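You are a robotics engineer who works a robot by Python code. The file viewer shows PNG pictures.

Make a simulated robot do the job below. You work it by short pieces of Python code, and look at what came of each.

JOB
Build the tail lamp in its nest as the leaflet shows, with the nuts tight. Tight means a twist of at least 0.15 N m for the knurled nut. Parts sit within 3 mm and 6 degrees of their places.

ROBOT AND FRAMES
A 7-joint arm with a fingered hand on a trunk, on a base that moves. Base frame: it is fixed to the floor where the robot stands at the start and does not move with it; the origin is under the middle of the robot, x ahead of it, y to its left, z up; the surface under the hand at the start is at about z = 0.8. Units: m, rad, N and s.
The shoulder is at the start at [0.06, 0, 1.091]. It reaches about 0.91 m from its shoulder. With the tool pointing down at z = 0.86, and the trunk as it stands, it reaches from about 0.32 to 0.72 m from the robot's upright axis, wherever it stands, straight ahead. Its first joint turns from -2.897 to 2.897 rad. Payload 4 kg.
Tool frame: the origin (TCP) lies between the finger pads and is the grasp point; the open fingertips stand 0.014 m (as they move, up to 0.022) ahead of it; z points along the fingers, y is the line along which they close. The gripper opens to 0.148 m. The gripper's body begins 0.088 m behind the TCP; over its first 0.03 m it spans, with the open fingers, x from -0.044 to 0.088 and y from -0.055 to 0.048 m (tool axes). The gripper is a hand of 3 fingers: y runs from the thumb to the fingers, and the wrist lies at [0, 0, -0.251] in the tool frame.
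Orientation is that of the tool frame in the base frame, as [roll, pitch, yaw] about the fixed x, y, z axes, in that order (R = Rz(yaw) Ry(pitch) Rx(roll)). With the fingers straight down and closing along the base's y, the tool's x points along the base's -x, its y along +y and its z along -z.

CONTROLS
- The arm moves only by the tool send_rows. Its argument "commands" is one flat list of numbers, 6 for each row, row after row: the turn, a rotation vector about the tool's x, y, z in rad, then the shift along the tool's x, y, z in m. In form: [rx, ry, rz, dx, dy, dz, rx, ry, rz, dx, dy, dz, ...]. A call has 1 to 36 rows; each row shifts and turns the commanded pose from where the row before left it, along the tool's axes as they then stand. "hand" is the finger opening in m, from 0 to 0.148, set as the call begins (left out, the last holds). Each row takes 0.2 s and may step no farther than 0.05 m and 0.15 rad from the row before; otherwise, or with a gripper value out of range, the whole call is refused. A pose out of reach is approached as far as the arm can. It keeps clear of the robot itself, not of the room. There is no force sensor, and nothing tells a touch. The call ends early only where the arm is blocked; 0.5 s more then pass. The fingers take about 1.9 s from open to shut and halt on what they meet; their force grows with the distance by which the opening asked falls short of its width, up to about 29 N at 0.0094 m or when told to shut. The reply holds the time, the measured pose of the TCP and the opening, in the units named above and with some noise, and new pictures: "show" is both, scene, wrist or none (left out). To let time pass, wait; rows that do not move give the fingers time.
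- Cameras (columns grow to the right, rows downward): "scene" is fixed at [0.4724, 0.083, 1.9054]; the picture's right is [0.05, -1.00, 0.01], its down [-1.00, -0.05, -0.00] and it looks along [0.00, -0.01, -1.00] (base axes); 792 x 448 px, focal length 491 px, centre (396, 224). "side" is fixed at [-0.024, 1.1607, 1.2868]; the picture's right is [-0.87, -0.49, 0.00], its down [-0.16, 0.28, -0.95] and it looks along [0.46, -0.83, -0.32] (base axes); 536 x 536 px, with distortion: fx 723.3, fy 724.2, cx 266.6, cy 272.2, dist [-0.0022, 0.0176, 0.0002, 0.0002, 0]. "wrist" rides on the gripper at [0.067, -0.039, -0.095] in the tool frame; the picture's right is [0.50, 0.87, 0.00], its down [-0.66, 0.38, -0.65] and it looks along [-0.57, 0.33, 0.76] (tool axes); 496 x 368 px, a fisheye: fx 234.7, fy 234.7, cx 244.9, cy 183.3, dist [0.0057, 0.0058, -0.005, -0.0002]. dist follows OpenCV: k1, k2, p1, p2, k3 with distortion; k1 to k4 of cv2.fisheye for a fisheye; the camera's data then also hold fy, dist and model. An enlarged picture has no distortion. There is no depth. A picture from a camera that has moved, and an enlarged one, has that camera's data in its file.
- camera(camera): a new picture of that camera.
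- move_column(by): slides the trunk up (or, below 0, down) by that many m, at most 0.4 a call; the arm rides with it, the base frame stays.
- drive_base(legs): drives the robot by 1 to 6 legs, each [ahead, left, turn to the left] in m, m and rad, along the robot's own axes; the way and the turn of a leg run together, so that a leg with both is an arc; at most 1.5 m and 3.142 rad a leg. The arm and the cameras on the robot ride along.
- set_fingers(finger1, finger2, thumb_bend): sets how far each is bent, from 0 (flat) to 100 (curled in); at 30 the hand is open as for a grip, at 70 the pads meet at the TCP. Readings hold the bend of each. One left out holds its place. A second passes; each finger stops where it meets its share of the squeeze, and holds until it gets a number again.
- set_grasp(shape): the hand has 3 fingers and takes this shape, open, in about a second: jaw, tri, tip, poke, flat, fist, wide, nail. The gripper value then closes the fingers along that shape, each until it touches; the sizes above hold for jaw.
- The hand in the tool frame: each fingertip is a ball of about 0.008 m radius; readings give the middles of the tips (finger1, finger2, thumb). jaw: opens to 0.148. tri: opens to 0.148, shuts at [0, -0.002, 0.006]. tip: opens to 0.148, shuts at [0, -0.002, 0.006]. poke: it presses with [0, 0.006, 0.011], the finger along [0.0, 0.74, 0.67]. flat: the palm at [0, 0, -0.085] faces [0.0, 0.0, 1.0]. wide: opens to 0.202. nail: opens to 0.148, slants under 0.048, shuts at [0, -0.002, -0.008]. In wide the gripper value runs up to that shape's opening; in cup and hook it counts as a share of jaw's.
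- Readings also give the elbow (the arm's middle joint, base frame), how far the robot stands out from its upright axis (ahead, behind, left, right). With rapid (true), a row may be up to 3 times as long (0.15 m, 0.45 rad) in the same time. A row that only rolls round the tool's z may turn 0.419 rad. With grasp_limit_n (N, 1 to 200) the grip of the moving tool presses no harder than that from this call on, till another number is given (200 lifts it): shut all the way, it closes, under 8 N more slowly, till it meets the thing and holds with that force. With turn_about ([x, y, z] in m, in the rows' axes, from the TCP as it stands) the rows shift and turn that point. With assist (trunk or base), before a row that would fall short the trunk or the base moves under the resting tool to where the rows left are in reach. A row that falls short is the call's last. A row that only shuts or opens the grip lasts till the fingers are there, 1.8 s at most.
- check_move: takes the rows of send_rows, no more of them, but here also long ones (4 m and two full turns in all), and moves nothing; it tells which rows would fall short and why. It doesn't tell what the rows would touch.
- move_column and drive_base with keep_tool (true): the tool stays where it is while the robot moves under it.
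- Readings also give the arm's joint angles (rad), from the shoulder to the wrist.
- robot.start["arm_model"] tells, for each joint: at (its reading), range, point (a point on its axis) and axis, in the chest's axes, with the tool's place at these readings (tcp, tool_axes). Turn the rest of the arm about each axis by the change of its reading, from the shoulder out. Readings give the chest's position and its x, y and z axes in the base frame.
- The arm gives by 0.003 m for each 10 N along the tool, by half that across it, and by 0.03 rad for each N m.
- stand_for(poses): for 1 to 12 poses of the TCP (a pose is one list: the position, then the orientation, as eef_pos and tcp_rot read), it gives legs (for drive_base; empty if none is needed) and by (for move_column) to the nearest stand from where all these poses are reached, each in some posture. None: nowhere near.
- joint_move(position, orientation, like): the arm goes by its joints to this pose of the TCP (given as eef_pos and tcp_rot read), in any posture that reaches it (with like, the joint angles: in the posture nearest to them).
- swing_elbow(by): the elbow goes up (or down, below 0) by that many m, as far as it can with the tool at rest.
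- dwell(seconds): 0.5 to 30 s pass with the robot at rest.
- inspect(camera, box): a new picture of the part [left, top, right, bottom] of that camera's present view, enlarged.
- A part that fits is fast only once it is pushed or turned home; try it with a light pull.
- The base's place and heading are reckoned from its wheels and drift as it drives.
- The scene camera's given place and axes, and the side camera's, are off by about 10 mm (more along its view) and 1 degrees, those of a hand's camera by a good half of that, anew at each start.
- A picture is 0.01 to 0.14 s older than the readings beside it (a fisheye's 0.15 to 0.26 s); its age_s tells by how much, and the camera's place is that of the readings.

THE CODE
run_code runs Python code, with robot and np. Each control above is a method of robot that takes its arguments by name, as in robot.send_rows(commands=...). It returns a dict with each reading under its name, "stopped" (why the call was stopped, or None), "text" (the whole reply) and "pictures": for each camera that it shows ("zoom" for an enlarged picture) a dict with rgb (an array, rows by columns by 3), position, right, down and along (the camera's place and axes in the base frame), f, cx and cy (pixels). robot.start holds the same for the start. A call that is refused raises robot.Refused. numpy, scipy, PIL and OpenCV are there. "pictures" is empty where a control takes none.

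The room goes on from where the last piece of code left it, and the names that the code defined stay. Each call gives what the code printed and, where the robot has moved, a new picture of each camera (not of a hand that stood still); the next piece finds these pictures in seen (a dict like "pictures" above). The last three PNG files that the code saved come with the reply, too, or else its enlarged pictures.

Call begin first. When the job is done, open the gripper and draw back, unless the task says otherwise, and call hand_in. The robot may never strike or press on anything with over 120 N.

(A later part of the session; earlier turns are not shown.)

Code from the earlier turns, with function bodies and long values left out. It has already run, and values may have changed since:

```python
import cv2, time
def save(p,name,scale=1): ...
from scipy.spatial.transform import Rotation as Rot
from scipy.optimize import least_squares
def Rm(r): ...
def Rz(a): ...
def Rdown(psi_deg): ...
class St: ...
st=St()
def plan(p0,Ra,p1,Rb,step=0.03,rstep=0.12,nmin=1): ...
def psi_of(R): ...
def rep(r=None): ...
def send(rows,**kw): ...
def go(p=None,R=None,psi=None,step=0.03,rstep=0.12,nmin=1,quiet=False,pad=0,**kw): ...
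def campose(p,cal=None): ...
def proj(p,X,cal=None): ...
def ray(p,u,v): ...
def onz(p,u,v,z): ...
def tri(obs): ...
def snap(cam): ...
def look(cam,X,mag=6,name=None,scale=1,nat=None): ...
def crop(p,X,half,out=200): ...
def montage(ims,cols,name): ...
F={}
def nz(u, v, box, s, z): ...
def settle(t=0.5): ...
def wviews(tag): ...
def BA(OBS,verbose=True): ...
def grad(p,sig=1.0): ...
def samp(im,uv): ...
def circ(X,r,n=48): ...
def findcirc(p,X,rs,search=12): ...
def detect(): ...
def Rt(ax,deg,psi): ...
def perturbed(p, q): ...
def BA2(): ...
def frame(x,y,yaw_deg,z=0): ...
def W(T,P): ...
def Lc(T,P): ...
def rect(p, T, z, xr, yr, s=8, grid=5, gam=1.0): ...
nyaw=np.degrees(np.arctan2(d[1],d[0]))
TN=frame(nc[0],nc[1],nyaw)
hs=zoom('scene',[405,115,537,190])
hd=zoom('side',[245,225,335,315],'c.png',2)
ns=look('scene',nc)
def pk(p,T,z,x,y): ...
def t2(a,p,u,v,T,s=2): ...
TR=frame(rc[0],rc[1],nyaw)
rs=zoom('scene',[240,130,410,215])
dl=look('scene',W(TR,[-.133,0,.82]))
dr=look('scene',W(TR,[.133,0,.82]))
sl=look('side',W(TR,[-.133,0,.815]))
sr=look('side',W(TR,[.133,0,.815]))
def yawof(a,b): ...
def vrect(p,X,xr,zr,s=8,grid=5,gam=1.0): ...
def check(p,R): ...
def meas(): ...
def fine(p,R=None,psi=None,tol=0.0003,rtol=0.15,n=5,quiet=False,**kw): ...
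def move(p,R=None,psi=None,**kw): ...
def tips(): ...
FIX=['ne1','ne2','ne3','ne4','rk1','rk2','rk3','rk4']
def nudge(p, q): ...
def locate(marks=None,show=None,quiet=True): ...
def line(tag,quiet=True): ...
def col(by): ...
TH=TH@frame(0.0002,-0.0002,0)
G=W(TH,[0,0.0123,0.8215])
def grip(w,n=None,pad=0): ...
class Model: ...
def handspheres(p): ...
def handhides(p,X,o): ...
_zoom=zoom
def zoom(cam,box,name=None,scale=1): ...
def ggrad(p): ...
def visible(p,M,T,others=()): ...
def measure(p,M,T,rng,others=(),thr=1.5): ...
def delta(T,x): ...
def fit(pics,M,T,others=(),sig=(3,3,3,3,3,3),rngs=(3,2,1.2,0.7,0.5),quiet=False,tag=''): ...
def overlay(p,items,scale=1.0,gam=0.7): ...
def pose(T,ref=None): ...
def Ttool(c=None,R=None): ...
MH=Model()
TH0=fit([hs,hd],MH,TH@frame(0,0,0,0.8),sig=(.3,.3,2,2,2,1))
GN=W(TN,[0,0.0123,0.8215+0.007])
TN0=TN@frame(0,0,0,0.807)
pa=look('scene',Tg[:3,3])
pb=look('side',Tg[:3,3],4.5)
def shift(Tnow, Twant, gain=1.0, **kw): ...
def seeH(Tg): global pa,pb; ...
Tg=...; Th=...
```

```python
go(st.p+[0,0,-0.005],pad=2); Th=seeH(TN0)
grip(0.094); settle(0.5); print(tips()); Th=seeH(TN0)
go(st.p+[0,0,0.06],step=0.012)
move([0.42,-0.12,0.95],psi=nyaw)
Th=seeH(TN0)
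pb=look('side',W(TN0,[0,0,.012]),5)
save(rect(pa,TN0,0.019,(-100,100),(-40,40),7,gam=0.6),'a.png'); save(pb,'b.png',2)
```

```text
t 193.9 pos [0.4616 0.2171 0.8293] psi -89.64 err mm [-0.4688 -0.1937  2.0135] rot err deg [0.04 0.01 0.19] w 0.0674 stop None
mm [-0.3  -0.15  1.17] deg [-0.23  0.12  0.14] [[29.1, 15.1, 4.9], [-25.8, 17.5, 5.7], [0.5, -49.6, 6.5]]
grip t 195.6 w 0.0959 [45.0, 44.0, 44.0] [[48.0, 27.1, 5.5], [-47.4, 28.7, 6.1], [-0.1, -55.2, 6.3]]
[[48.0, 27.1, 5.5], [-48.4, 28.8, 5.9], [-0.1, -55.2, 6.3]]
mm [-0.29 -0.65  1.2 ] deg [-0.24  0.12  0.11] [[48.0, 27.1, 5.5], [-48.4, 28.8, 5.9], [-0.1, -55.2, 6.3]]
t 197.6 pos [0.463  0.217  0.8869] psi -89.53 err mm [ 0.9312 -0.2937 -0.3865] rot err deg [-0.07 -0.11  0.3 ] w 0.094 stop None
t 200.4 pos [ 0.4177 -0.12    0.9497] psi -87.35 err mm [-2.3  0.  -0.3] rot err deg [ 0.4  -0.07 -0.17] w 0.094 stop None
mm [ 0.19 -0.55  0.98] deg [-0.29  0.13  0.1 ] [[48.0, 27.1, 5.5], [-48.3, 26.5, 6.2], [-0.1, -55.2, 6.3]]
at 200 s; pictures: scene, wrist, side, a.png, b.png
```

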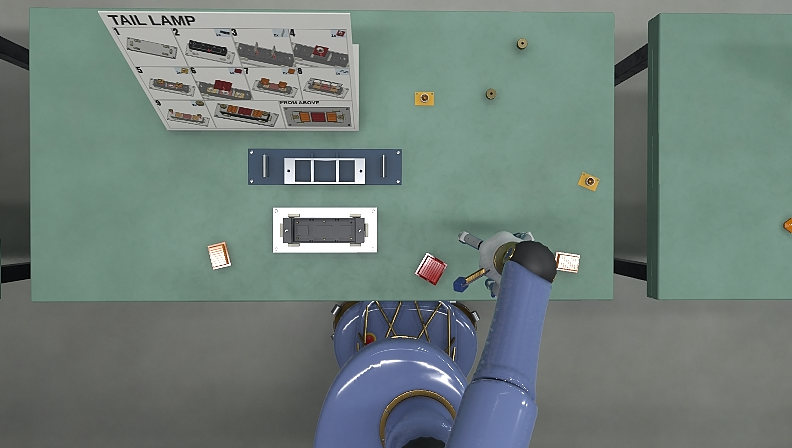

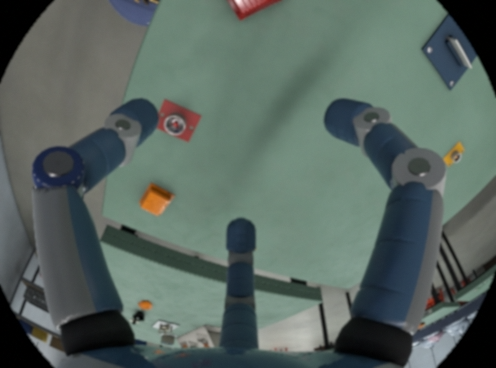

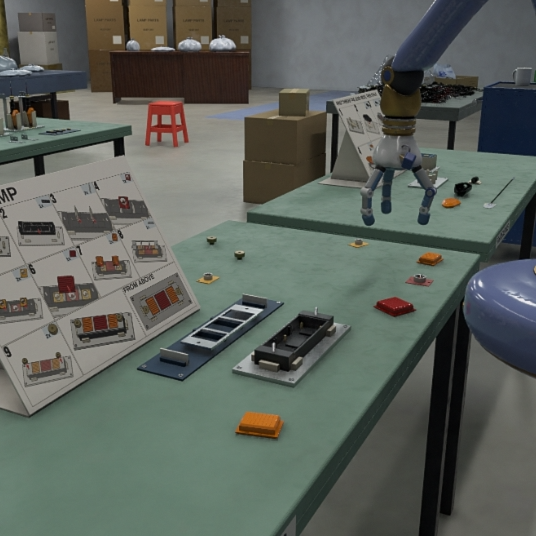

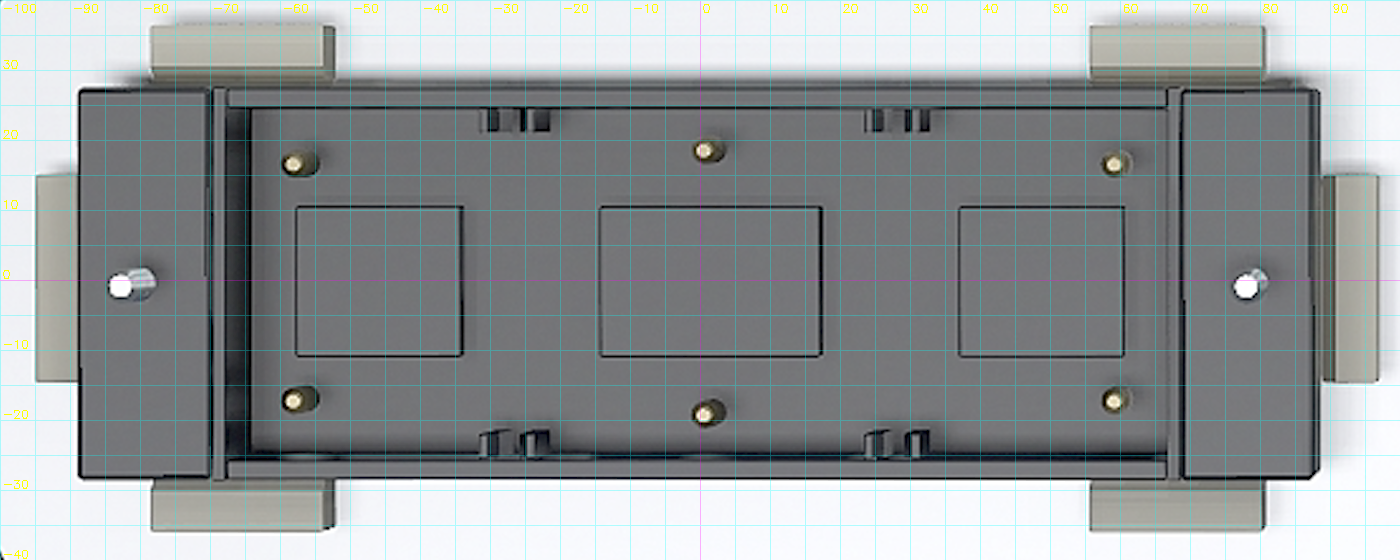

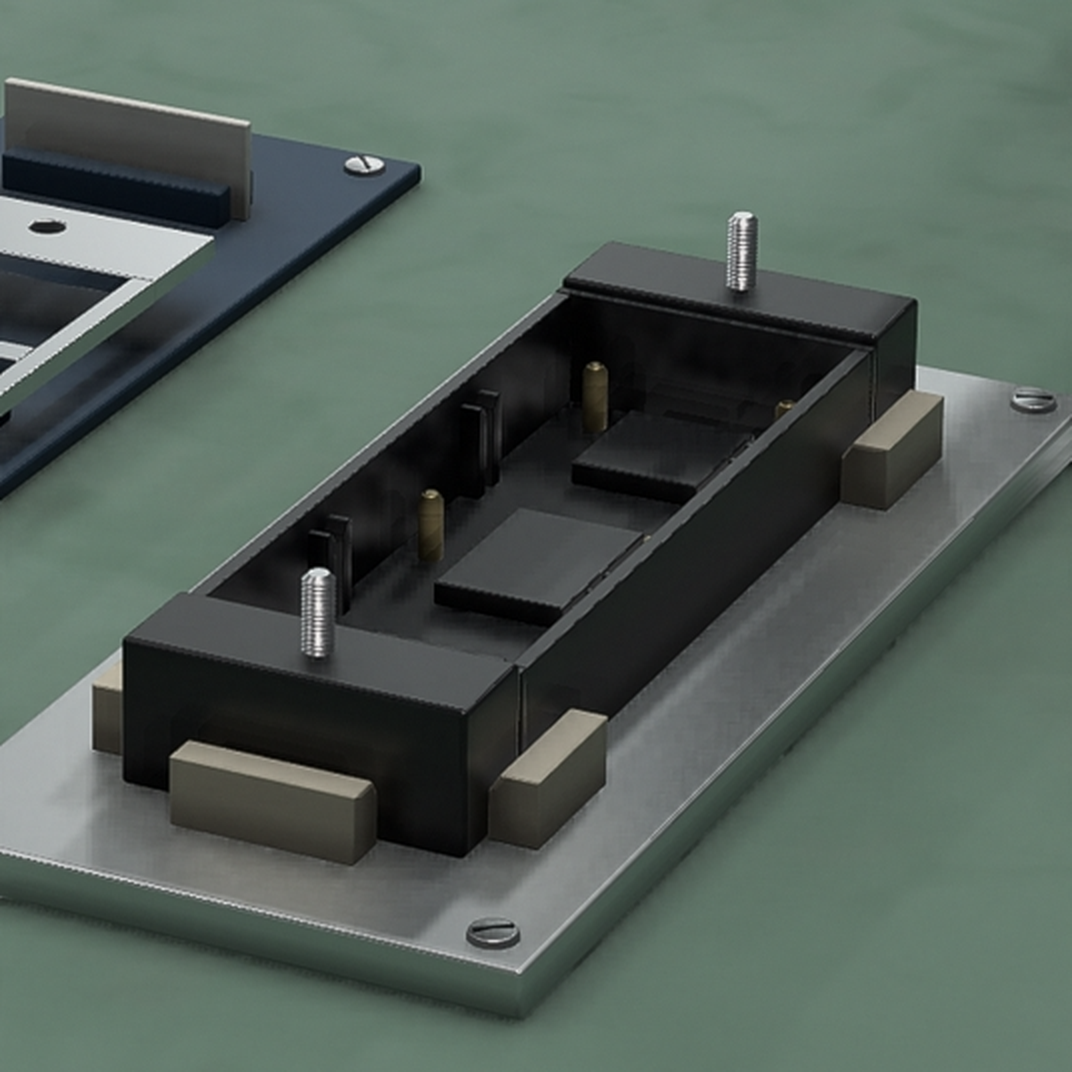

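```python
TN0=TN@frame(0,0,0,0.808)
def flat(T,z):
    return frame(T[0,3],T[1,3],np.degrees(np.arctan2(T[1,0],T[0,0])),z)
THn=flat(Th,0.808); print(pose(THn,TN0))
MD=Model(); MD.box(-1.2,1.2,-24.5,24.5,0,19.6,ds=1.0)
MK=Model()
for sx in (-130,130):
    MK.box(sx-6.8,sx-1.8,-22,22,4,12,edges=''); MK.box(sx+1.8,sx+6.8,-22,22,4,12,edges='')
TK=TR@frame(0,0,0,0.8)
for p in (dl,dr,sl,sr): p.pop('tips',None)
TD={}
for k,sx,pp in (('L',-.13,[dl,sl]),('R',.13,[dr,sr])):
    TD[k]=fit(pp,MD,TK@frame(sx,0,0,0.004),others=[(MK,TK)],sig=(.3,2,2,2,2,1)); print(pose(TD[k],TK))
save(np.hstack([overlay(sl,[(MD,TD['L'])],2)[260:800,200:880],overlay(sr,[(MD,TD['R'])],2)[260:800,200:880]]),'c.png')
psD=nyaw+90
move([0.45,0.15,0.93],psi=psD,hand=0.10); move(W(THn,[-0.01,0.045,0.062]),pad=2); settle()
t,Tt=locate(quiet=False)
def wlook(X,mag=5,nat=None):
    return perturbed(look('wrist',X,mag,nat=nat),st.q)
ims=[];W1=[]
for sx in (-1,1):
    for sy in (1,-1):
        p=wlook(W(THn,[sx*.0275,sy*.023,.019]),6); W1.append(p)
        ims.append(rect(p,THn,0.019,(sx*27.5-10,sx*27.5+10),(sy*23-10,sy*23+10),17,grid=5,gam=0.5))
montage(ims,4,'a.png'); save(np.hstack([(255*(p['rgb'][130:370,130:370]/255.)**.5).astype(np.uint8) for p in W1]),'b.png',1.4)
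```

```text
mm [ 0.19 -0.55  0.  ] deg [0.  0.  0.1]
 fit n 316 med 0.07 d deg [-0.07  1.24 -0.01] mm [-0.57 -0.08 -1.05] sd [0.12 0.32 0.12] [0.1  0.05 0.03]
mm [-130.57   -0.08    2.95] deg [-0.07  1.24 -0.01]
 fit n 255 med 0.03 d deg [-0.05 -1.18 -0.02] mm [ 0.44 -0.11 -1.06] sd [0.11 0.8  0.11] [0.27 0.08 0.03]
mm [130.44  -0.11   2.94] deg [-0.05 -1.18 -0.02]
t 203.7 pos [0.4518 0.1494 0.9288] psi 2.90 err mm [ 1.8 -0.6 -1.2] rot err deg [-0.15  0.11  0.08] w 0.097 stop None
t 204.9 pos [0.4883 0.2333 0.8714] psi 2.78 err mm [-1.5154  0.5356  1.4   ] rot err deg [-0.21  0.1  -0.04] w 0.097 stop None
{'ne1': np.float64(0.23), 'ne2': np.float64(0.15), 'ne3': np.float64(0.05), 'rk1': np.float64(0.02), 'rk3': np.float64(0.28), 'rk4': np.float64(0.05)}
at 205 s; pictures: scene, wrist, side, c.png, a.png, b.png
```

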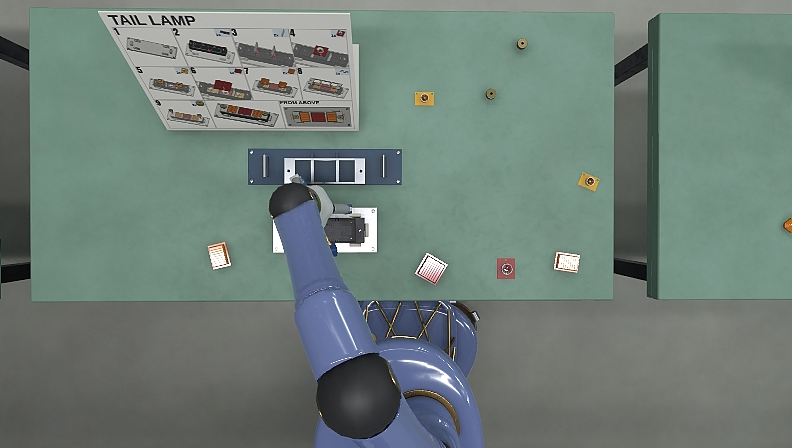

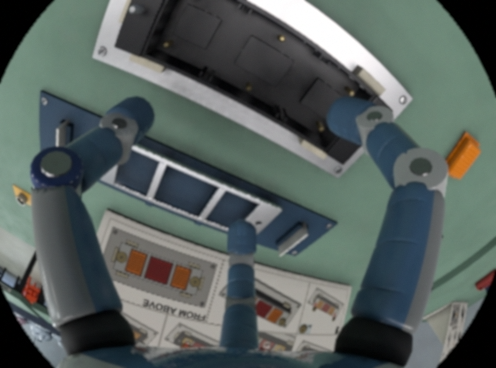

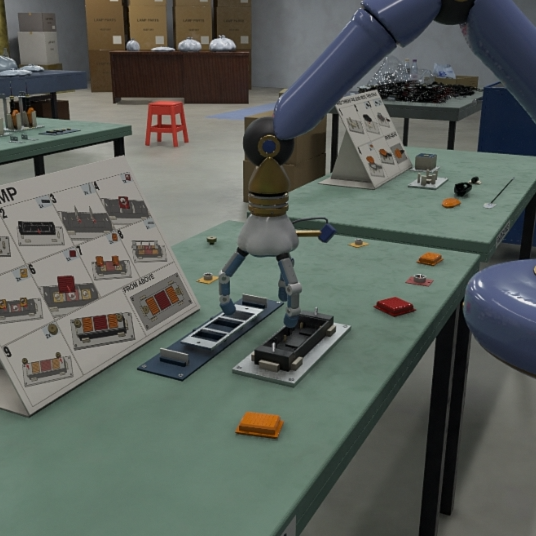

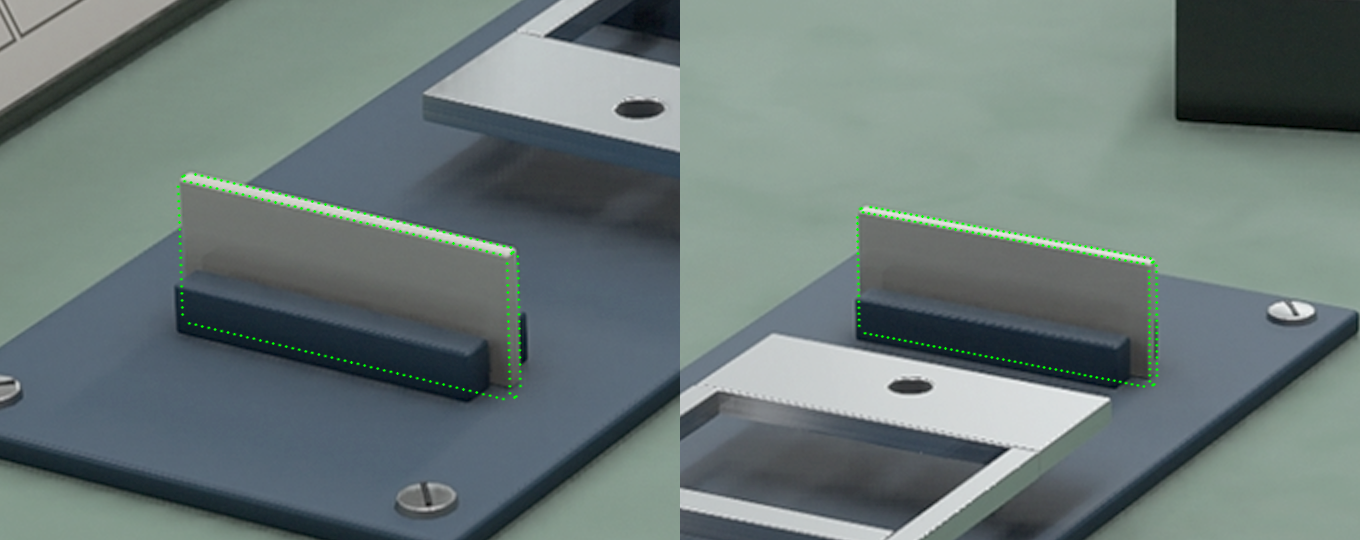

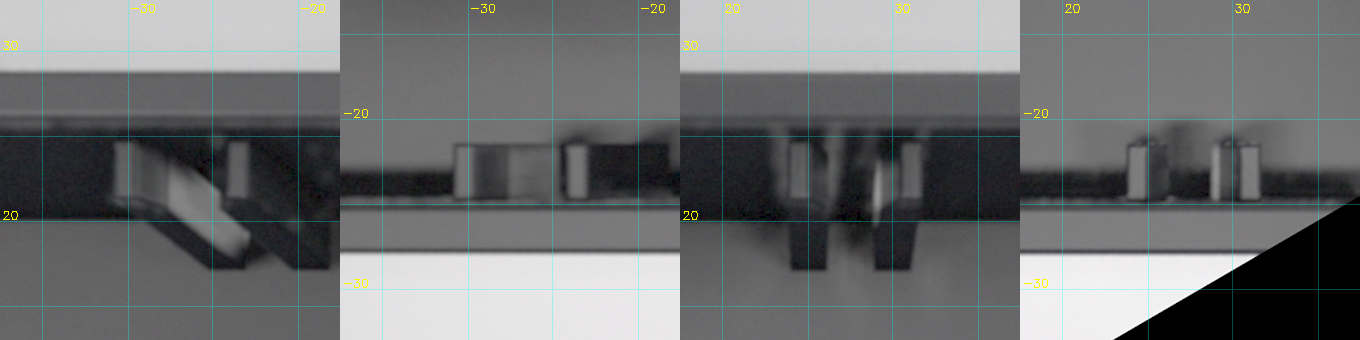

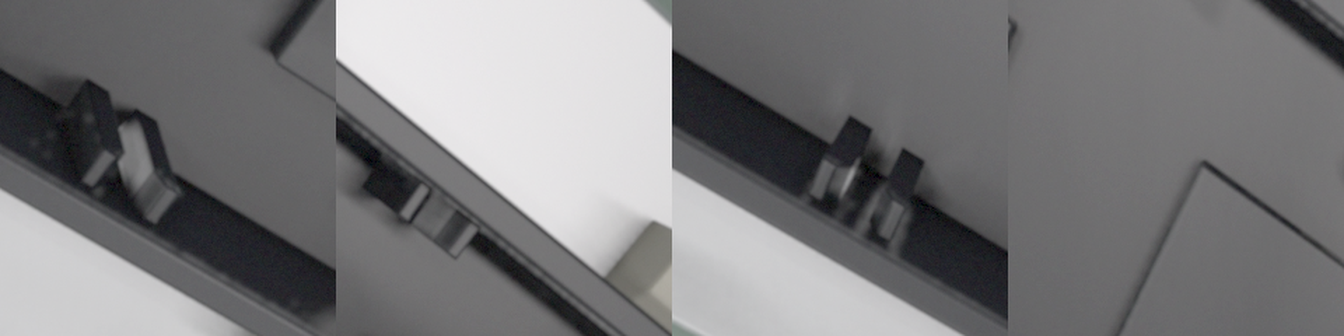

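```python
def pfit(pics,build,x0,T,sig,rngs=(1.5,0.8,0.5),others=()):
    # fit sizes of a model: build(x) -> Model with the same samples for near x
    x=np.array(x0,float)
    for rng in rngs:
        M=build(x); ms=[]
        for p in pics:
            m=measure(p,M,T,rng,others)
            if m is None: continue
            from scipy.spatial import cKDTree
            d,i=cKDTree(np.array(M.P)).query(m[0]); k=d<1e-7; ms.append((p,i[k],m[1][k],m[2][k],m[3][k]))
        P0=np.array(M.P); J=[]
        for j in range(len(x)):
            for h in (1e-4,-1e-4):
                xx=x.copy(); xx[j]+=h; Pj=np.array(build(xx).P)
                if Pj.shape==P0.shape: J.append((Pj-P0)/h); break
        J=np.array(J)
        def res(d):
            P=P0+np.tensordot(d,J,1)
            return np.concatenate([((proj(p,W(T,P[i]))-uv)*n).sum(1)*mm for p,i,uv,n,mm in ms]+[(x+d-x0)/np.array(sig)*0.2])
        s=least_squares(res,np.zeros(len(x)),loss='cauchy',f_scale=0.15); x=x+s.x
    print('sizes',x.round(2),'med',np.median(abs(s.fun)).round(3),len(s.fun)); return x
TNb=TN@frame(0,0,0,0.8)
ns.pop('tips',None); pb5=pb
def bnest(x):
    M=Model(); M.box(x[0],x[1],x[2],x[3],0,x[4],edges='tv',ds=4); return M
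xn=pfit([ns,pb5],bnest,[-114.5,114.5,-49.2,49.2,8],TNb,[1]*5,others=[])
def bstop(x):
    M=Model()
    for sx in (1,-1):
        M.box(*sorted([sx*(x[0]+2.3),sx*x[1]]),-x[2],x[2],8,x[3],edges='t',ds=2)
        for sy in (1,-1): M.box(*sorted([sx*x[4],sx*x[5]]),*sorted([sy*(x[6]+2.3),sy*x[7]]),8,x[3],edges='t',ds=2)
    return M
xs_=pfit([ns,pb5],bstop,[88.5,96.5,15,19,55,80,28.3,36.3],TNb,[1]*8)
def brack(x):
    M=Model(); M.box(x[0],x[1],x[2],x[3],0,x[4],edges='t',ds=4); return M
rs.pop('tips',None)
xr_=pfit([rs,dl,dr,sl,sr],brack,[-169,169,-39.5,39.5,4],TK,[1]*5)
def bdiv(x):
    M=Model(); M.box(-x[0],x[0],-x[1],x[1],x[2],x[3],ds=1.0); return M
pfit([dl,sl],bdiv,[1.2,24.5,0,18.5],TK@frame(-.13,0,0,.004),[.3]*4,others=[(MK,TK)]); pfit([dr,sr],bdiv,[1.2,24.5,0,18.5],TK@frame(.13,0,0,.004),[.3]*4,others=[(MK,TK)])
def bhous(x):
    L,Wd,H,Hw,xi,yi,xe,zp=x
    M=Model(); M.box(-L,-xe,-Wd,Wd,0,H,ds=2.5,edges='tv'); M.box(xe,L,-Wd,Wd,0,H,ds=2.5,edges='tv')
    for sg in (1,-1):
        M.box(-70,70,*sorted([sg*yi,sg*Wd]),0,Hw,edges=''); M.box(*sorted([sg*xi,sg*70]),-Wd,Wd,0,Hw,edges='')
        M.seg((-69,sg*Wd,Hw),(69,sg*Wd,Hw),(0,sg,0),(0,0,1),3)
        M.seg((-67,sg*yi,Hw),(67,sg*yi,Hw),(0,-sg,0),(0,0,1),3); M.seg((sg*xi,-24,Hw),(sg*xi,24,Hw),(-sg,0,0),(0,0,1),2)
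        M.rod(sg*79,0,24.5,36,2.5)
        for xx,y in [(59.1,17.05),(-59.1,17.05),(0,19.05)]: M.circle(xx,sg*y,zp,1.1,8)
    M.box(-70,70,-Wd,Wd,0,2.4,edges=''); return M
xh=np.array([88,27.7,24,22,67.6,25.3,70,14])
for it in range(2):
    THn=fit([pa,pb5],bhous(xh),THn,sig=(.01,.01,1,1,1,.01),rngs=(1,.5)); xh=pfit([pa,pb5]+W1,bhous,xh,THn,[.5]*8,rngs=(.8,.5))
MH=bhous(xh); print(pose(THn,TN0))
save(overlay(pb5,[(MH,THn),(bnest(xn),TNb),(bstop(xs_),TNb)],2),'a.png')
```

```text
sizes [-114.32  114.59  -49.18   49.39    7.42] med 0.068 298
sizes [88.25 97.01 15.06 19.28 55.   79.94 28.19 36.52] med 0.07 345
sizes [-170.18  170.11  -39.28   40.06    3.4 ] med 0.048 608
sizes [ 1.15 24.27 -0.08 18.5 ] med 0.065 315
sizes [ 1.16 24.35  0.02 18.55] med 0.054 254
 fit n 838 med 0.17 d deg [-0.    0.01 -0.03] mm [0.05 0.09 0.  ] sd [0.01 0.01 0.02] [0.03 0.02 0.01]
sizes [88.02 27.64 23.83 21.96 67.47 25.37 69.51 13.71] med 0.124 1025
 fit n 837 med 0.11 d deg [-0.    0.01 -0.01] mm [-0.09  0.01  0.  ] sd [0.01 0.01 0.02] [0.03 0.02 0.01]
sizes [87.95 27.62 23.85 21.98 67.33 25.37 69.51 13.7 ] med 0.112 1022
mm [ 0.15 -0.44  0.  ] deg [-0.01  0.02  0.06]
at 205 s; pictures: a.png
```

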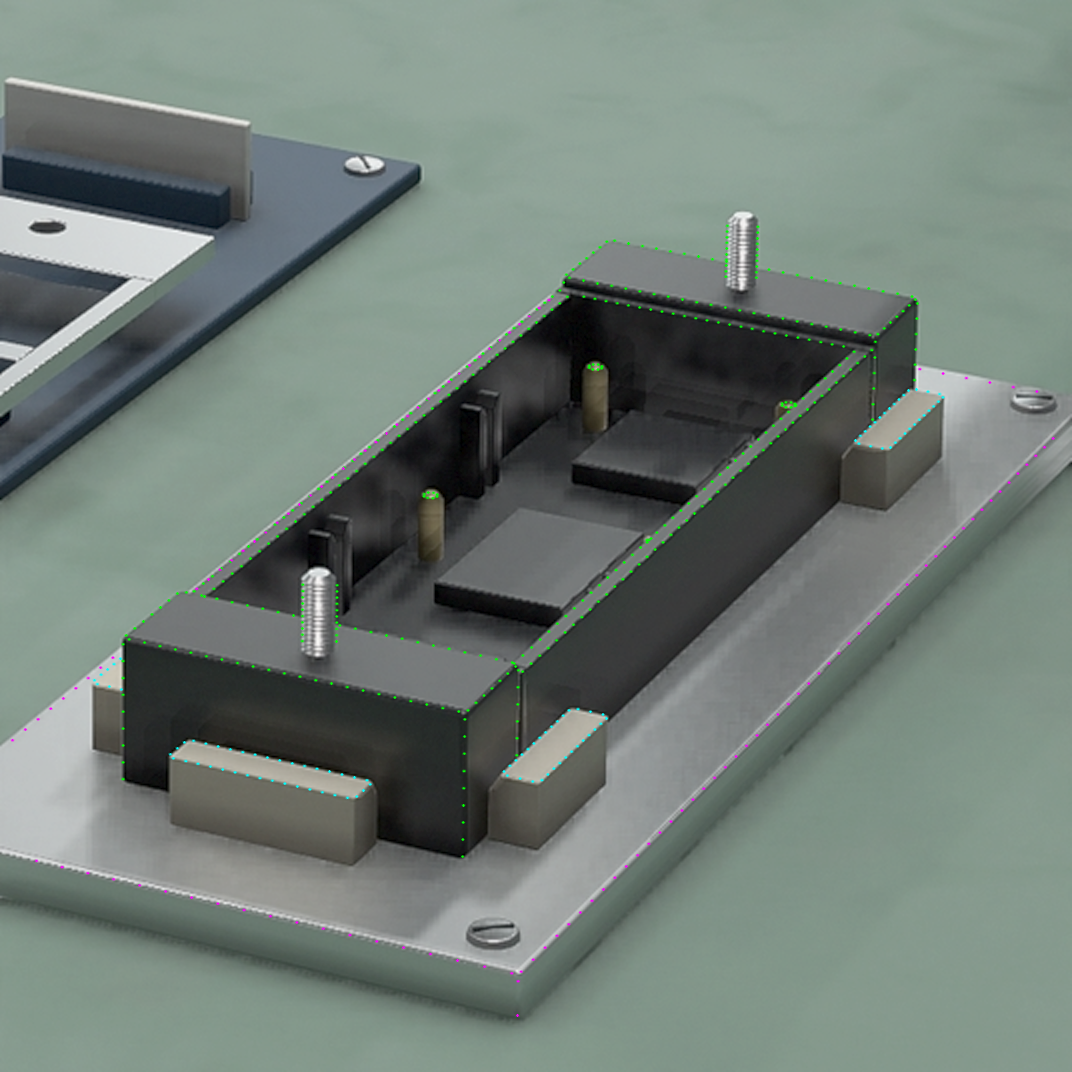

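```python
MN=bnest(xn); MS=bstop(xs_); MR=brack(xr_); MD=bdiv([1.15,24.3,0,18.5])
for k,sx in (('L',-.13),('R',.13)): TD[k]=TK@frame(sx,0,0,0.004)
MSC=Model()
for n in FIX: MSC.circle(*(Lc(TNb,F[n])*1000),3.8,16)
MB=Model()
MB.box(-88,-65.3,-27.6,27.6,0,3.6,edges='t'); MB.box(65.3,88,-27.6,27.6,0,3.6,edges='t')
for sg in (1,-1):
    MB.box(-65.3,65.3,*sorted([sg*23.6,sg*27.6]),0,3.6,edges='t',ds=3); MB.box(*sorted([sg*24.5,sg*30.5]),-23.6,23.6,0,3.6,edges='t',ds=3); MB.circle(sg*79,0,3.6,3.3,16)
m=(F['bz1']+F['bz2'])/2; TB=frame(m[0],m[1],yawof(F['bz1'],F['bz2']),0.8179-0.0036)
WORLD={'nest':(MN,TNb),'stops':(MS,TNb),'rack':(MR,TK),'screws':(MSC,TNb),'housing':(MH,THn),'bezel':(MB,TB)}
OCC={}
BOXES=[(135,75),(248,75),(361,75),(135,210),(248,210),(361,210)]
def wmosaic(boxes=None,h=75):
    return [zoom('wrist',[u-h,v-h,u+h,v+h]) for u,v in boxes or BOXES]
def loc(pics=None,q0=None,rngs=(3,1.8,1.0,0.6),quiet=True,extra=()):
    pics=pics or wmosaic(); q=np.zeros(6) if q0 is None else q0.copy(); sg=np.array([.002]*3+[.001]*3)
    items=list(WORLD.values()); occ=list(OCC.values())+list(extra)
    for rng in rngs:
        ms=[]
        for p in pics:
            ggrad(p); pp=perturbed(p,q); A=[]
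            for j,(M,T) in enumerate(items):
                m=measure(pp,M,T,rng,[it for k,it in enumerate(items) if k!=j]+occ)
                if m is not None and len(m[0]): A.append((W(T,m[0]),)+m[1:])
            if A: ms.append((p,)+tuple(np.concatenate([a[i] for a in A]) for i in range(4)))
        def res(q,raw=False):
            e=np.concatenate([((proj(perturbed(p,q),X)-uv)*n).sum(1)*np.minimum(mm,0.3) for p,X,uv,n,mm in ms])
            if raw: return e
            c=max(0.12,rng/4); return np.concatenate([np.sign(e)*np.sqrt(np.log1p((e/c)**2))*0.5,q/sg])
        s=least_squares(res,q,x_scale=sg,max_nfev=15); q=s.x
    e=res(q,True); c,Q=meas(); st.q=q; st.pics=[perturbed(p,q) for p in pics]
    if not quiet: print('loc n',len(e),'med %.2f'%np.median(abs(e)),np.degrees(q[:3]).round(2),(q[3:]*1000).round(2))
    st.T=Ttool(c+q[3:],Rot.from_rotvec(q[:3]).as_matrix()@Q)
    return st.T
t0=time.time(); T=loc(quiet=False); print(time.time()-t0); locate(quiet=False); print(np.degrees(st.q[:3]).round(2),(st.q[3:]*1000).round(2))
GD=W(TD['R'],[-0.003,0,0]); GD[2]=0.8252
move(GD+[0,0,0.05],psi=psD,hand=0.024,pad=2); move(GD+[0,0,0.016],step=0.01,pad=2); settle(); print(tips())
T=loc(quiet=False); print(pose(T,TD['R']))
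montage([overlay(p,list(WORLD.values())+[(MD,TD['R'])],0.9) for p in st.pics],3,'a.png')
```

```text
loc n 1392 med 0.17 [0.01 0.1  0.01] [0.12 0.88 0.78]
11.67773175239563
{'ne1': np.float64(0.23), 'ne2': np.float64(0.15), 'ne3': np.float64(0.05), 'rk1': np.float64(0.02), 'rk3': np.float64(0.28), 'rk4': np.float64(0.05)}
[ 0.07 -0.13  0.05] [-0.12  0.61  0.13]
t 207.5 pos [0.5899 0.1002 0.8765] psi 2.78 err mm [-2.2827 -0.4268  1.3   ] rot err deg [-0.15  0.05 -0.04] w 0.0252 stop None
t 208.8 pos [0.5917 0.1006 0.841 ] psi 2.78 err mm [-0.4827 -0.0268 -0.2   ] rot err deg [-0.15  0.05 -0.04] w 0.0239 stop None
[[17.3, 9.4, 6.4], [-17.1, 10.1, 6.5], [0.1, -19.9, 5.9]]
loc n 661 med 0.15 [-0.09 -0.06  0.08] [ 0.98 -0.55  1.33]
mm [-2.4   0.57 38.43] deg [-179.76    0.    -89.96]
at 209 s; pictures: scene, wrist, side, a.png
```

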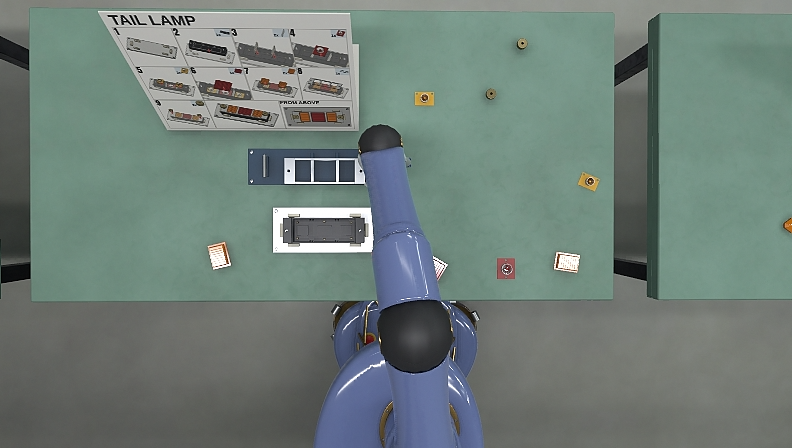

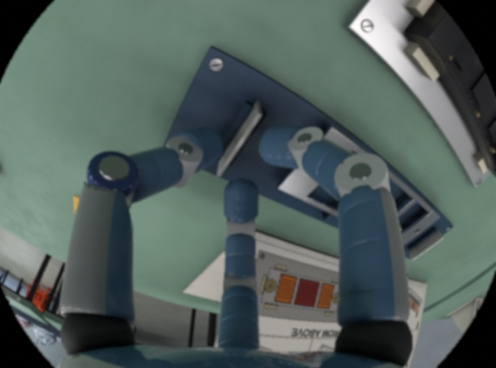

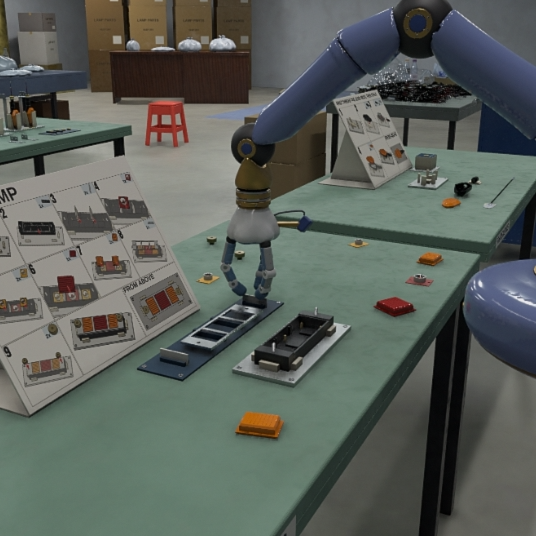

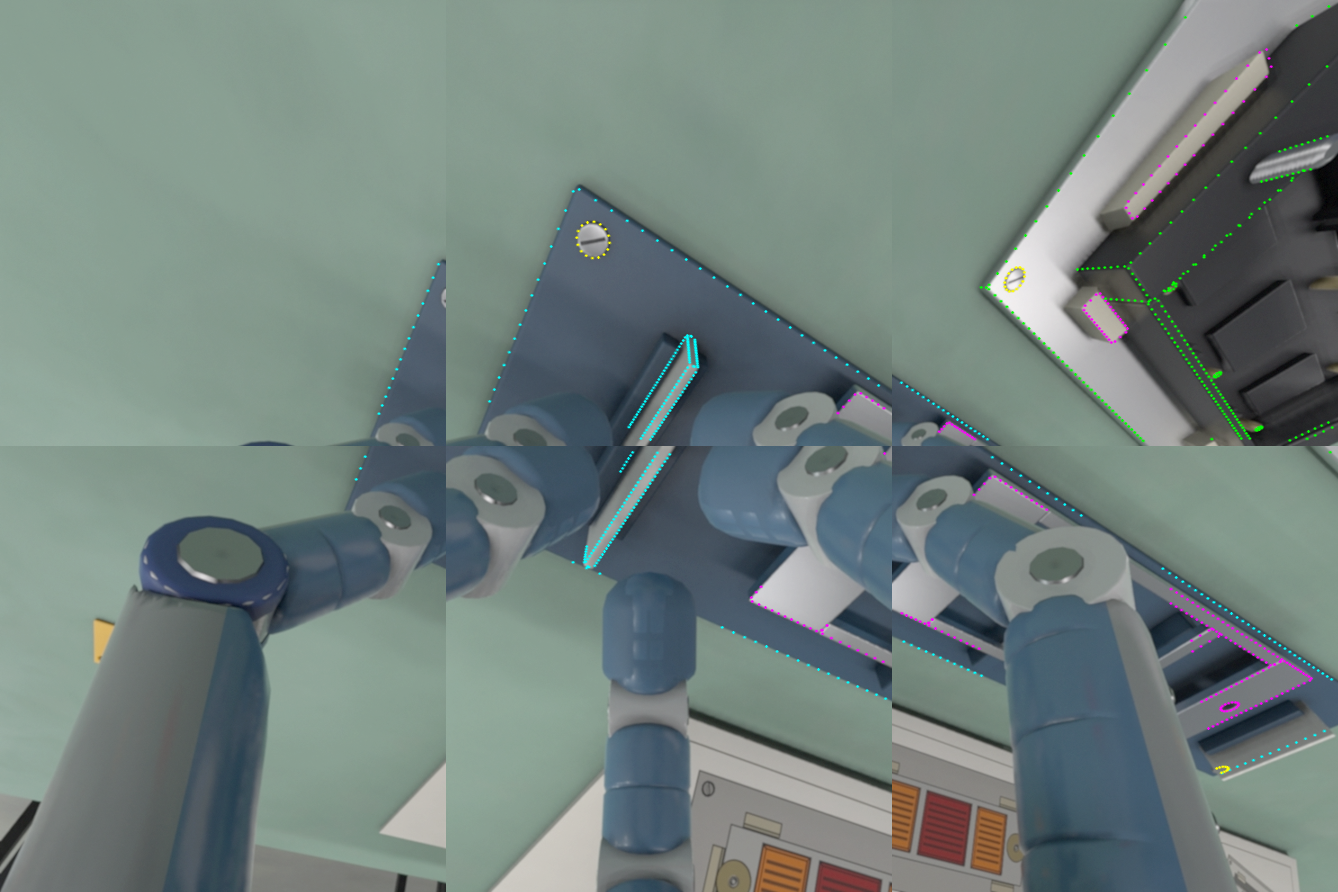

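```python
def _pts(s,o):
    if getattr(s,'_n',-1)!=len(s.P):
        s._n=len(s.P); s._A=[np.array(a,float).reshape(-1,3) for a in (s.P,s.T,s.N1,s.N2)]
    P,T,N1,N2=s._A; v=o-P; v=v/np.linalg.norm(v,axis=1)[:,None]
    k=((N1*v).sum(1)>0.03)|((N2*v).sum(1)>0.03); Ps=[P[k]];Ts=[T[k]]
    for x,y,z0,z1,r,_ in s.cyl:
        d=o[:2]-[x,y]; D=np.linalg.norm(d); d=d/D
        if D<r*1.2: continue
        z=np.arange(z0+.001,z1-.0009,.001)
        for sg in (1,-1):
            q=np.array([x,y])+r*(sg*np.array([-d[1],d[0]])*np.sqrt(1-(r/D)**2)+d*r/D)
            Ps.append(np.stack([0*z+q[0],0*z+q[1],z],1)); Ts.append(np.tile([0,0,1.],(len(z),1)))
    return np.concatenate(Ps),np.concatenate(Ts)
Model.pts=_pts
_hs=handspheres
def handspheres(p):
    if 'tips' not in p: return np.zeros((0,4))
    key=(p['cam'],p['tcp'][0].tobytes(),p['tips'].tobytes())
    if getattr(st,'hk',None)!=key: st.hk=key; st.hv=_hs(p)
    return st.hv
def visible(p,M,T,others=()):
    o,R=campose(p); P,Tn=M.pts(Lc(T,o)); X=W(T,P)
    uv=proj(p,X); H,Wd=p['rgb'].shape[:2]; k=(uv[:,0]>6)&(uv[:,0]<Wd-6)&(uv[:,1]>6)&(uv[:,1]<H-6)&(((X-o)@R)[:,2]>0.01)
    P,Tn,X=P[k],Tn[k],X[k]
    if len(P)==0: return P,Tn
    k=~M.hides(P,Lc(T,o))&~handhides(p,X,o)
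    for M2,T2 in others: k&=~M2.hides(Lc(T2,X),Lc(T2,o))
    return P[k],Tn[k]
rng_=np.random.default_rng(1)
def servo(see,Twant,tol,rtol=0.6,n=15,gain=0.7,zfloor=None,label=''):
    # see() gives the pose of the part (or hand); retry until it lies within tol (mm, along the axes of Twant)
    for i in range(n):
        T=see(); E=np.linalg.inv(Twant)@T; e=E[:3,3]*1000; er=np.degrees(Rot.from_matrix(E[:3,:3]).as_rotvec())
        ok=(abs(e)<=tol).all() and (abs(er)<=rtol).all()
        print(label,i,'e mm',e.round(2),'deg',er.round(2),'OK' if ok else '')
        if ok or i==n-1: return T,ok
        g=1.0 if np.linalg.norm(e)>3 else gain
        x=np.concatenate([np.where(abs(er)>np.array(rtol)*0.5,0,np.radians(er)),np.where(abs(e)>np.array(tol)*0.7,e*(1-g),e)/1000])
        shift(T,delta(Twant,x),pad=2)
def seeHand(): return loc(rngs=(2.5,1.2,0.6))
move(GD,step=0.005,pad=2)
t0=time.time(); T,ok=servo(seeHand,Ttool(GD+[0,0,0.0003],Rdown(psD)),np.array([1.2,0.8,0.7]),n=8); print(time.time()-t0)
p=look('side',GD,6); save(p,'a.png',1.6); save(np.vstack([st.pics[1]['rgb'][200:],st.pics[4]['rgb'][60:300]]),'b.png',1.6)
```

```text
t 210.6 pos [0.5916 0.0997 0.8257] psi 2.78 err mm [-0.5827 -0.9268  0.5   ] rot err deg [-0.15  0.05 -0.04] w 0.0239 stop None
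 0 e mm [ 0.36 -0.82  0.27] deg [0.09 0.1  0.02] 
 1 e mm [ 0.75 -0.2  -0.47] deg [ 0.24 -0.    0.06] OK
24.668685913085938
at 211 s; pictures: scene, wrist, side, a.png, b.png
```

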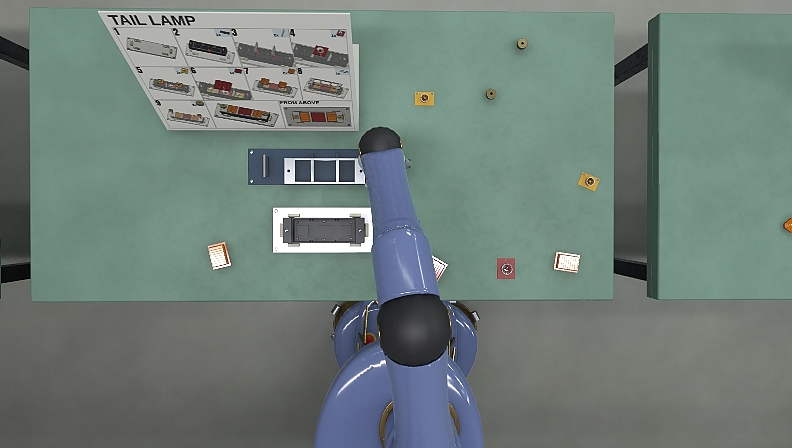

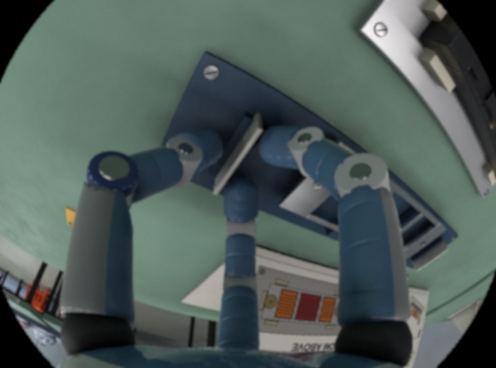

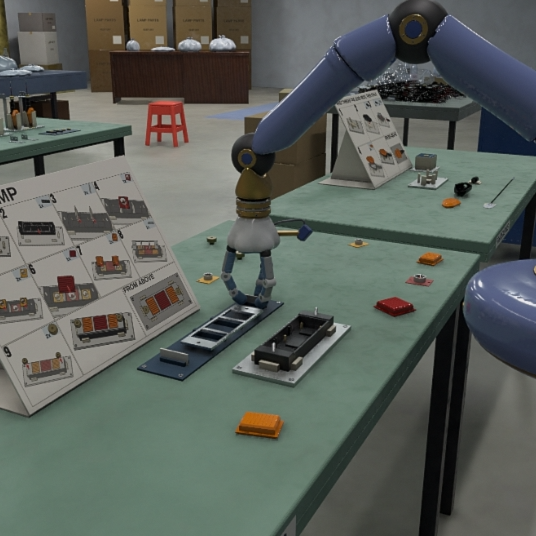

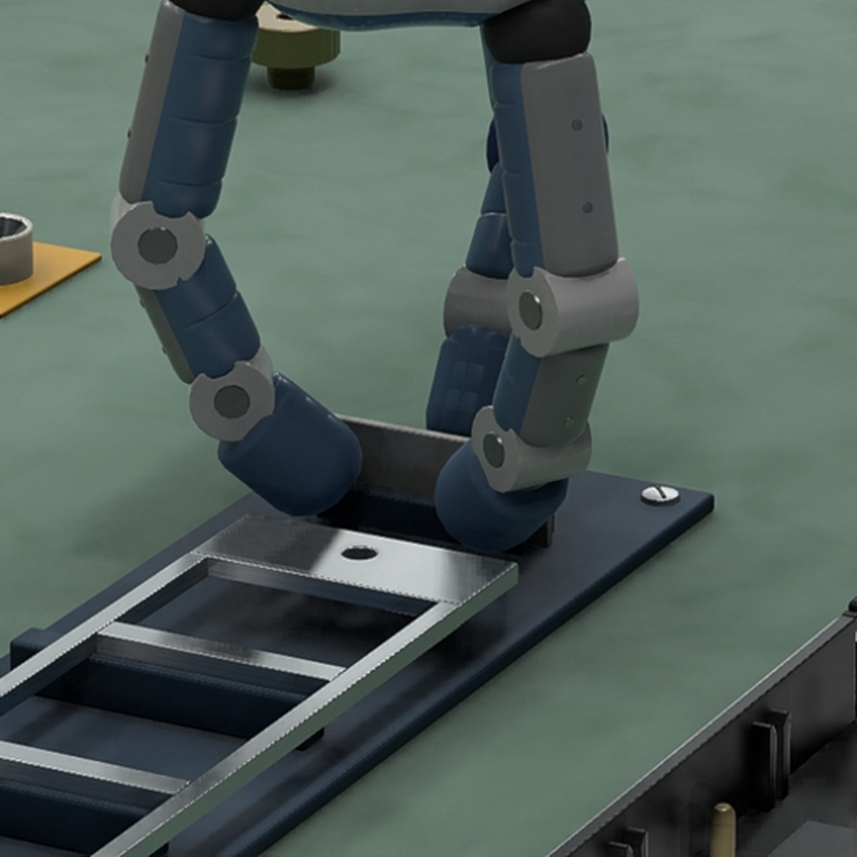

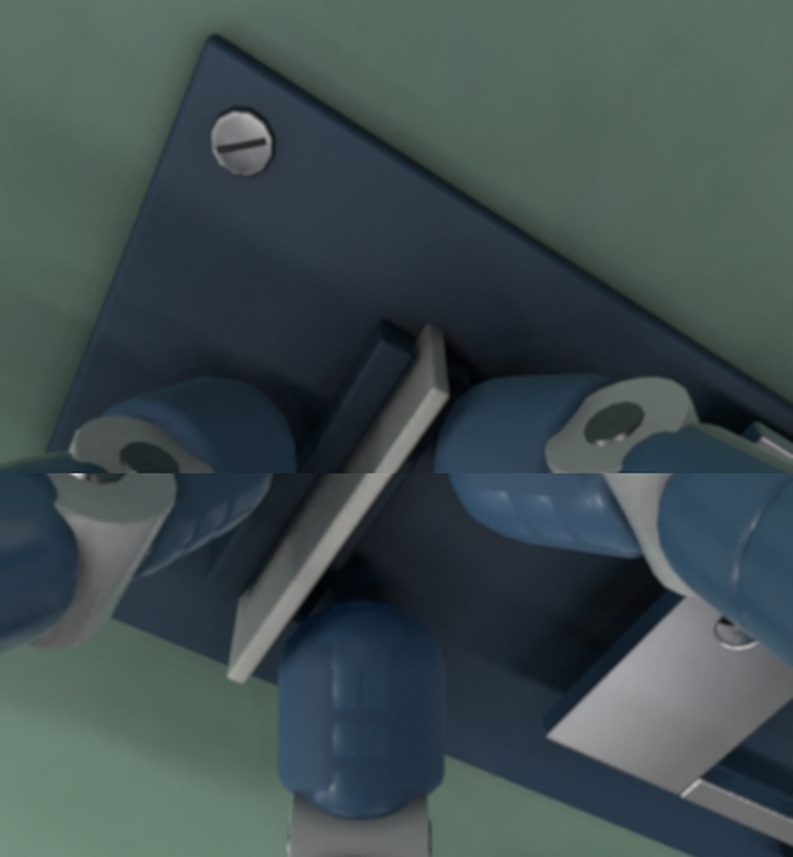

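```python
grip(0.0,6); settle(1.0); print(st.r['gripper_width'],st.r['bend'],tips())
def wheld(name=None,box=(165,70,315,220)):
    p=zoom('wrist',box); 
    if name: save(p,name,1.8)
    return p
pw=wheld('a.png')
Td=fit([perturbed(pw,st.q)],MD,TD['R'],others=[(MK,TK)],sig=(1,5,3,1,1,.5)); print(pose(Td,TD['R']))
go(st.p+[0,0,0.016],step=0.004,pad=2); print(st.r['gripper_width'],st.r['bend'],tips())
pw=wheld('b.png'); p=look('side',GD+[0,0,.01],6); save(p,'c.png',1.6)
```

```text
grip t 212.8 w 0.0049 [70.0, 69.0, 69.0] [[4.8, 8.5, 6.0], [-9.6, 5.1, 4.1], [-0.3, -8.6, 6.1]]
0.005 [70.0, 69.0, 69.0] [[4.8, 8.5, 6.0], [-9.6, 5.1, 4.1], [-0.3, -8.6, 6.1]]
 fit n 70 med 0.09 d deg [ 0.99 -7.27 -0.39] mm [ 0.33 -0.47 -0.09] sd [0.64 0.56 0.29] [0.2  0.29 0.48]
mm [ 0.33 -0.47 -0.09] deg [ 1.02 -7.26 -0.46]
t 215.1 pos [0.5923 0.1017 0.8415] psi 2.78 err mm [0.1455 0.5005 0.3   ] rot err deg [-0.15  0.05 -0.04] w 0.0046 stop None
0.0046 [71.0, 70.0, 69.0] [[4.0, 4.5, 5.6], [-9.6, 5.1, 4.1], [-0.3, -8.6, 6.1]]
at 215 s; pictures: scene, wrist, side, a.png, b.png, c.png
```

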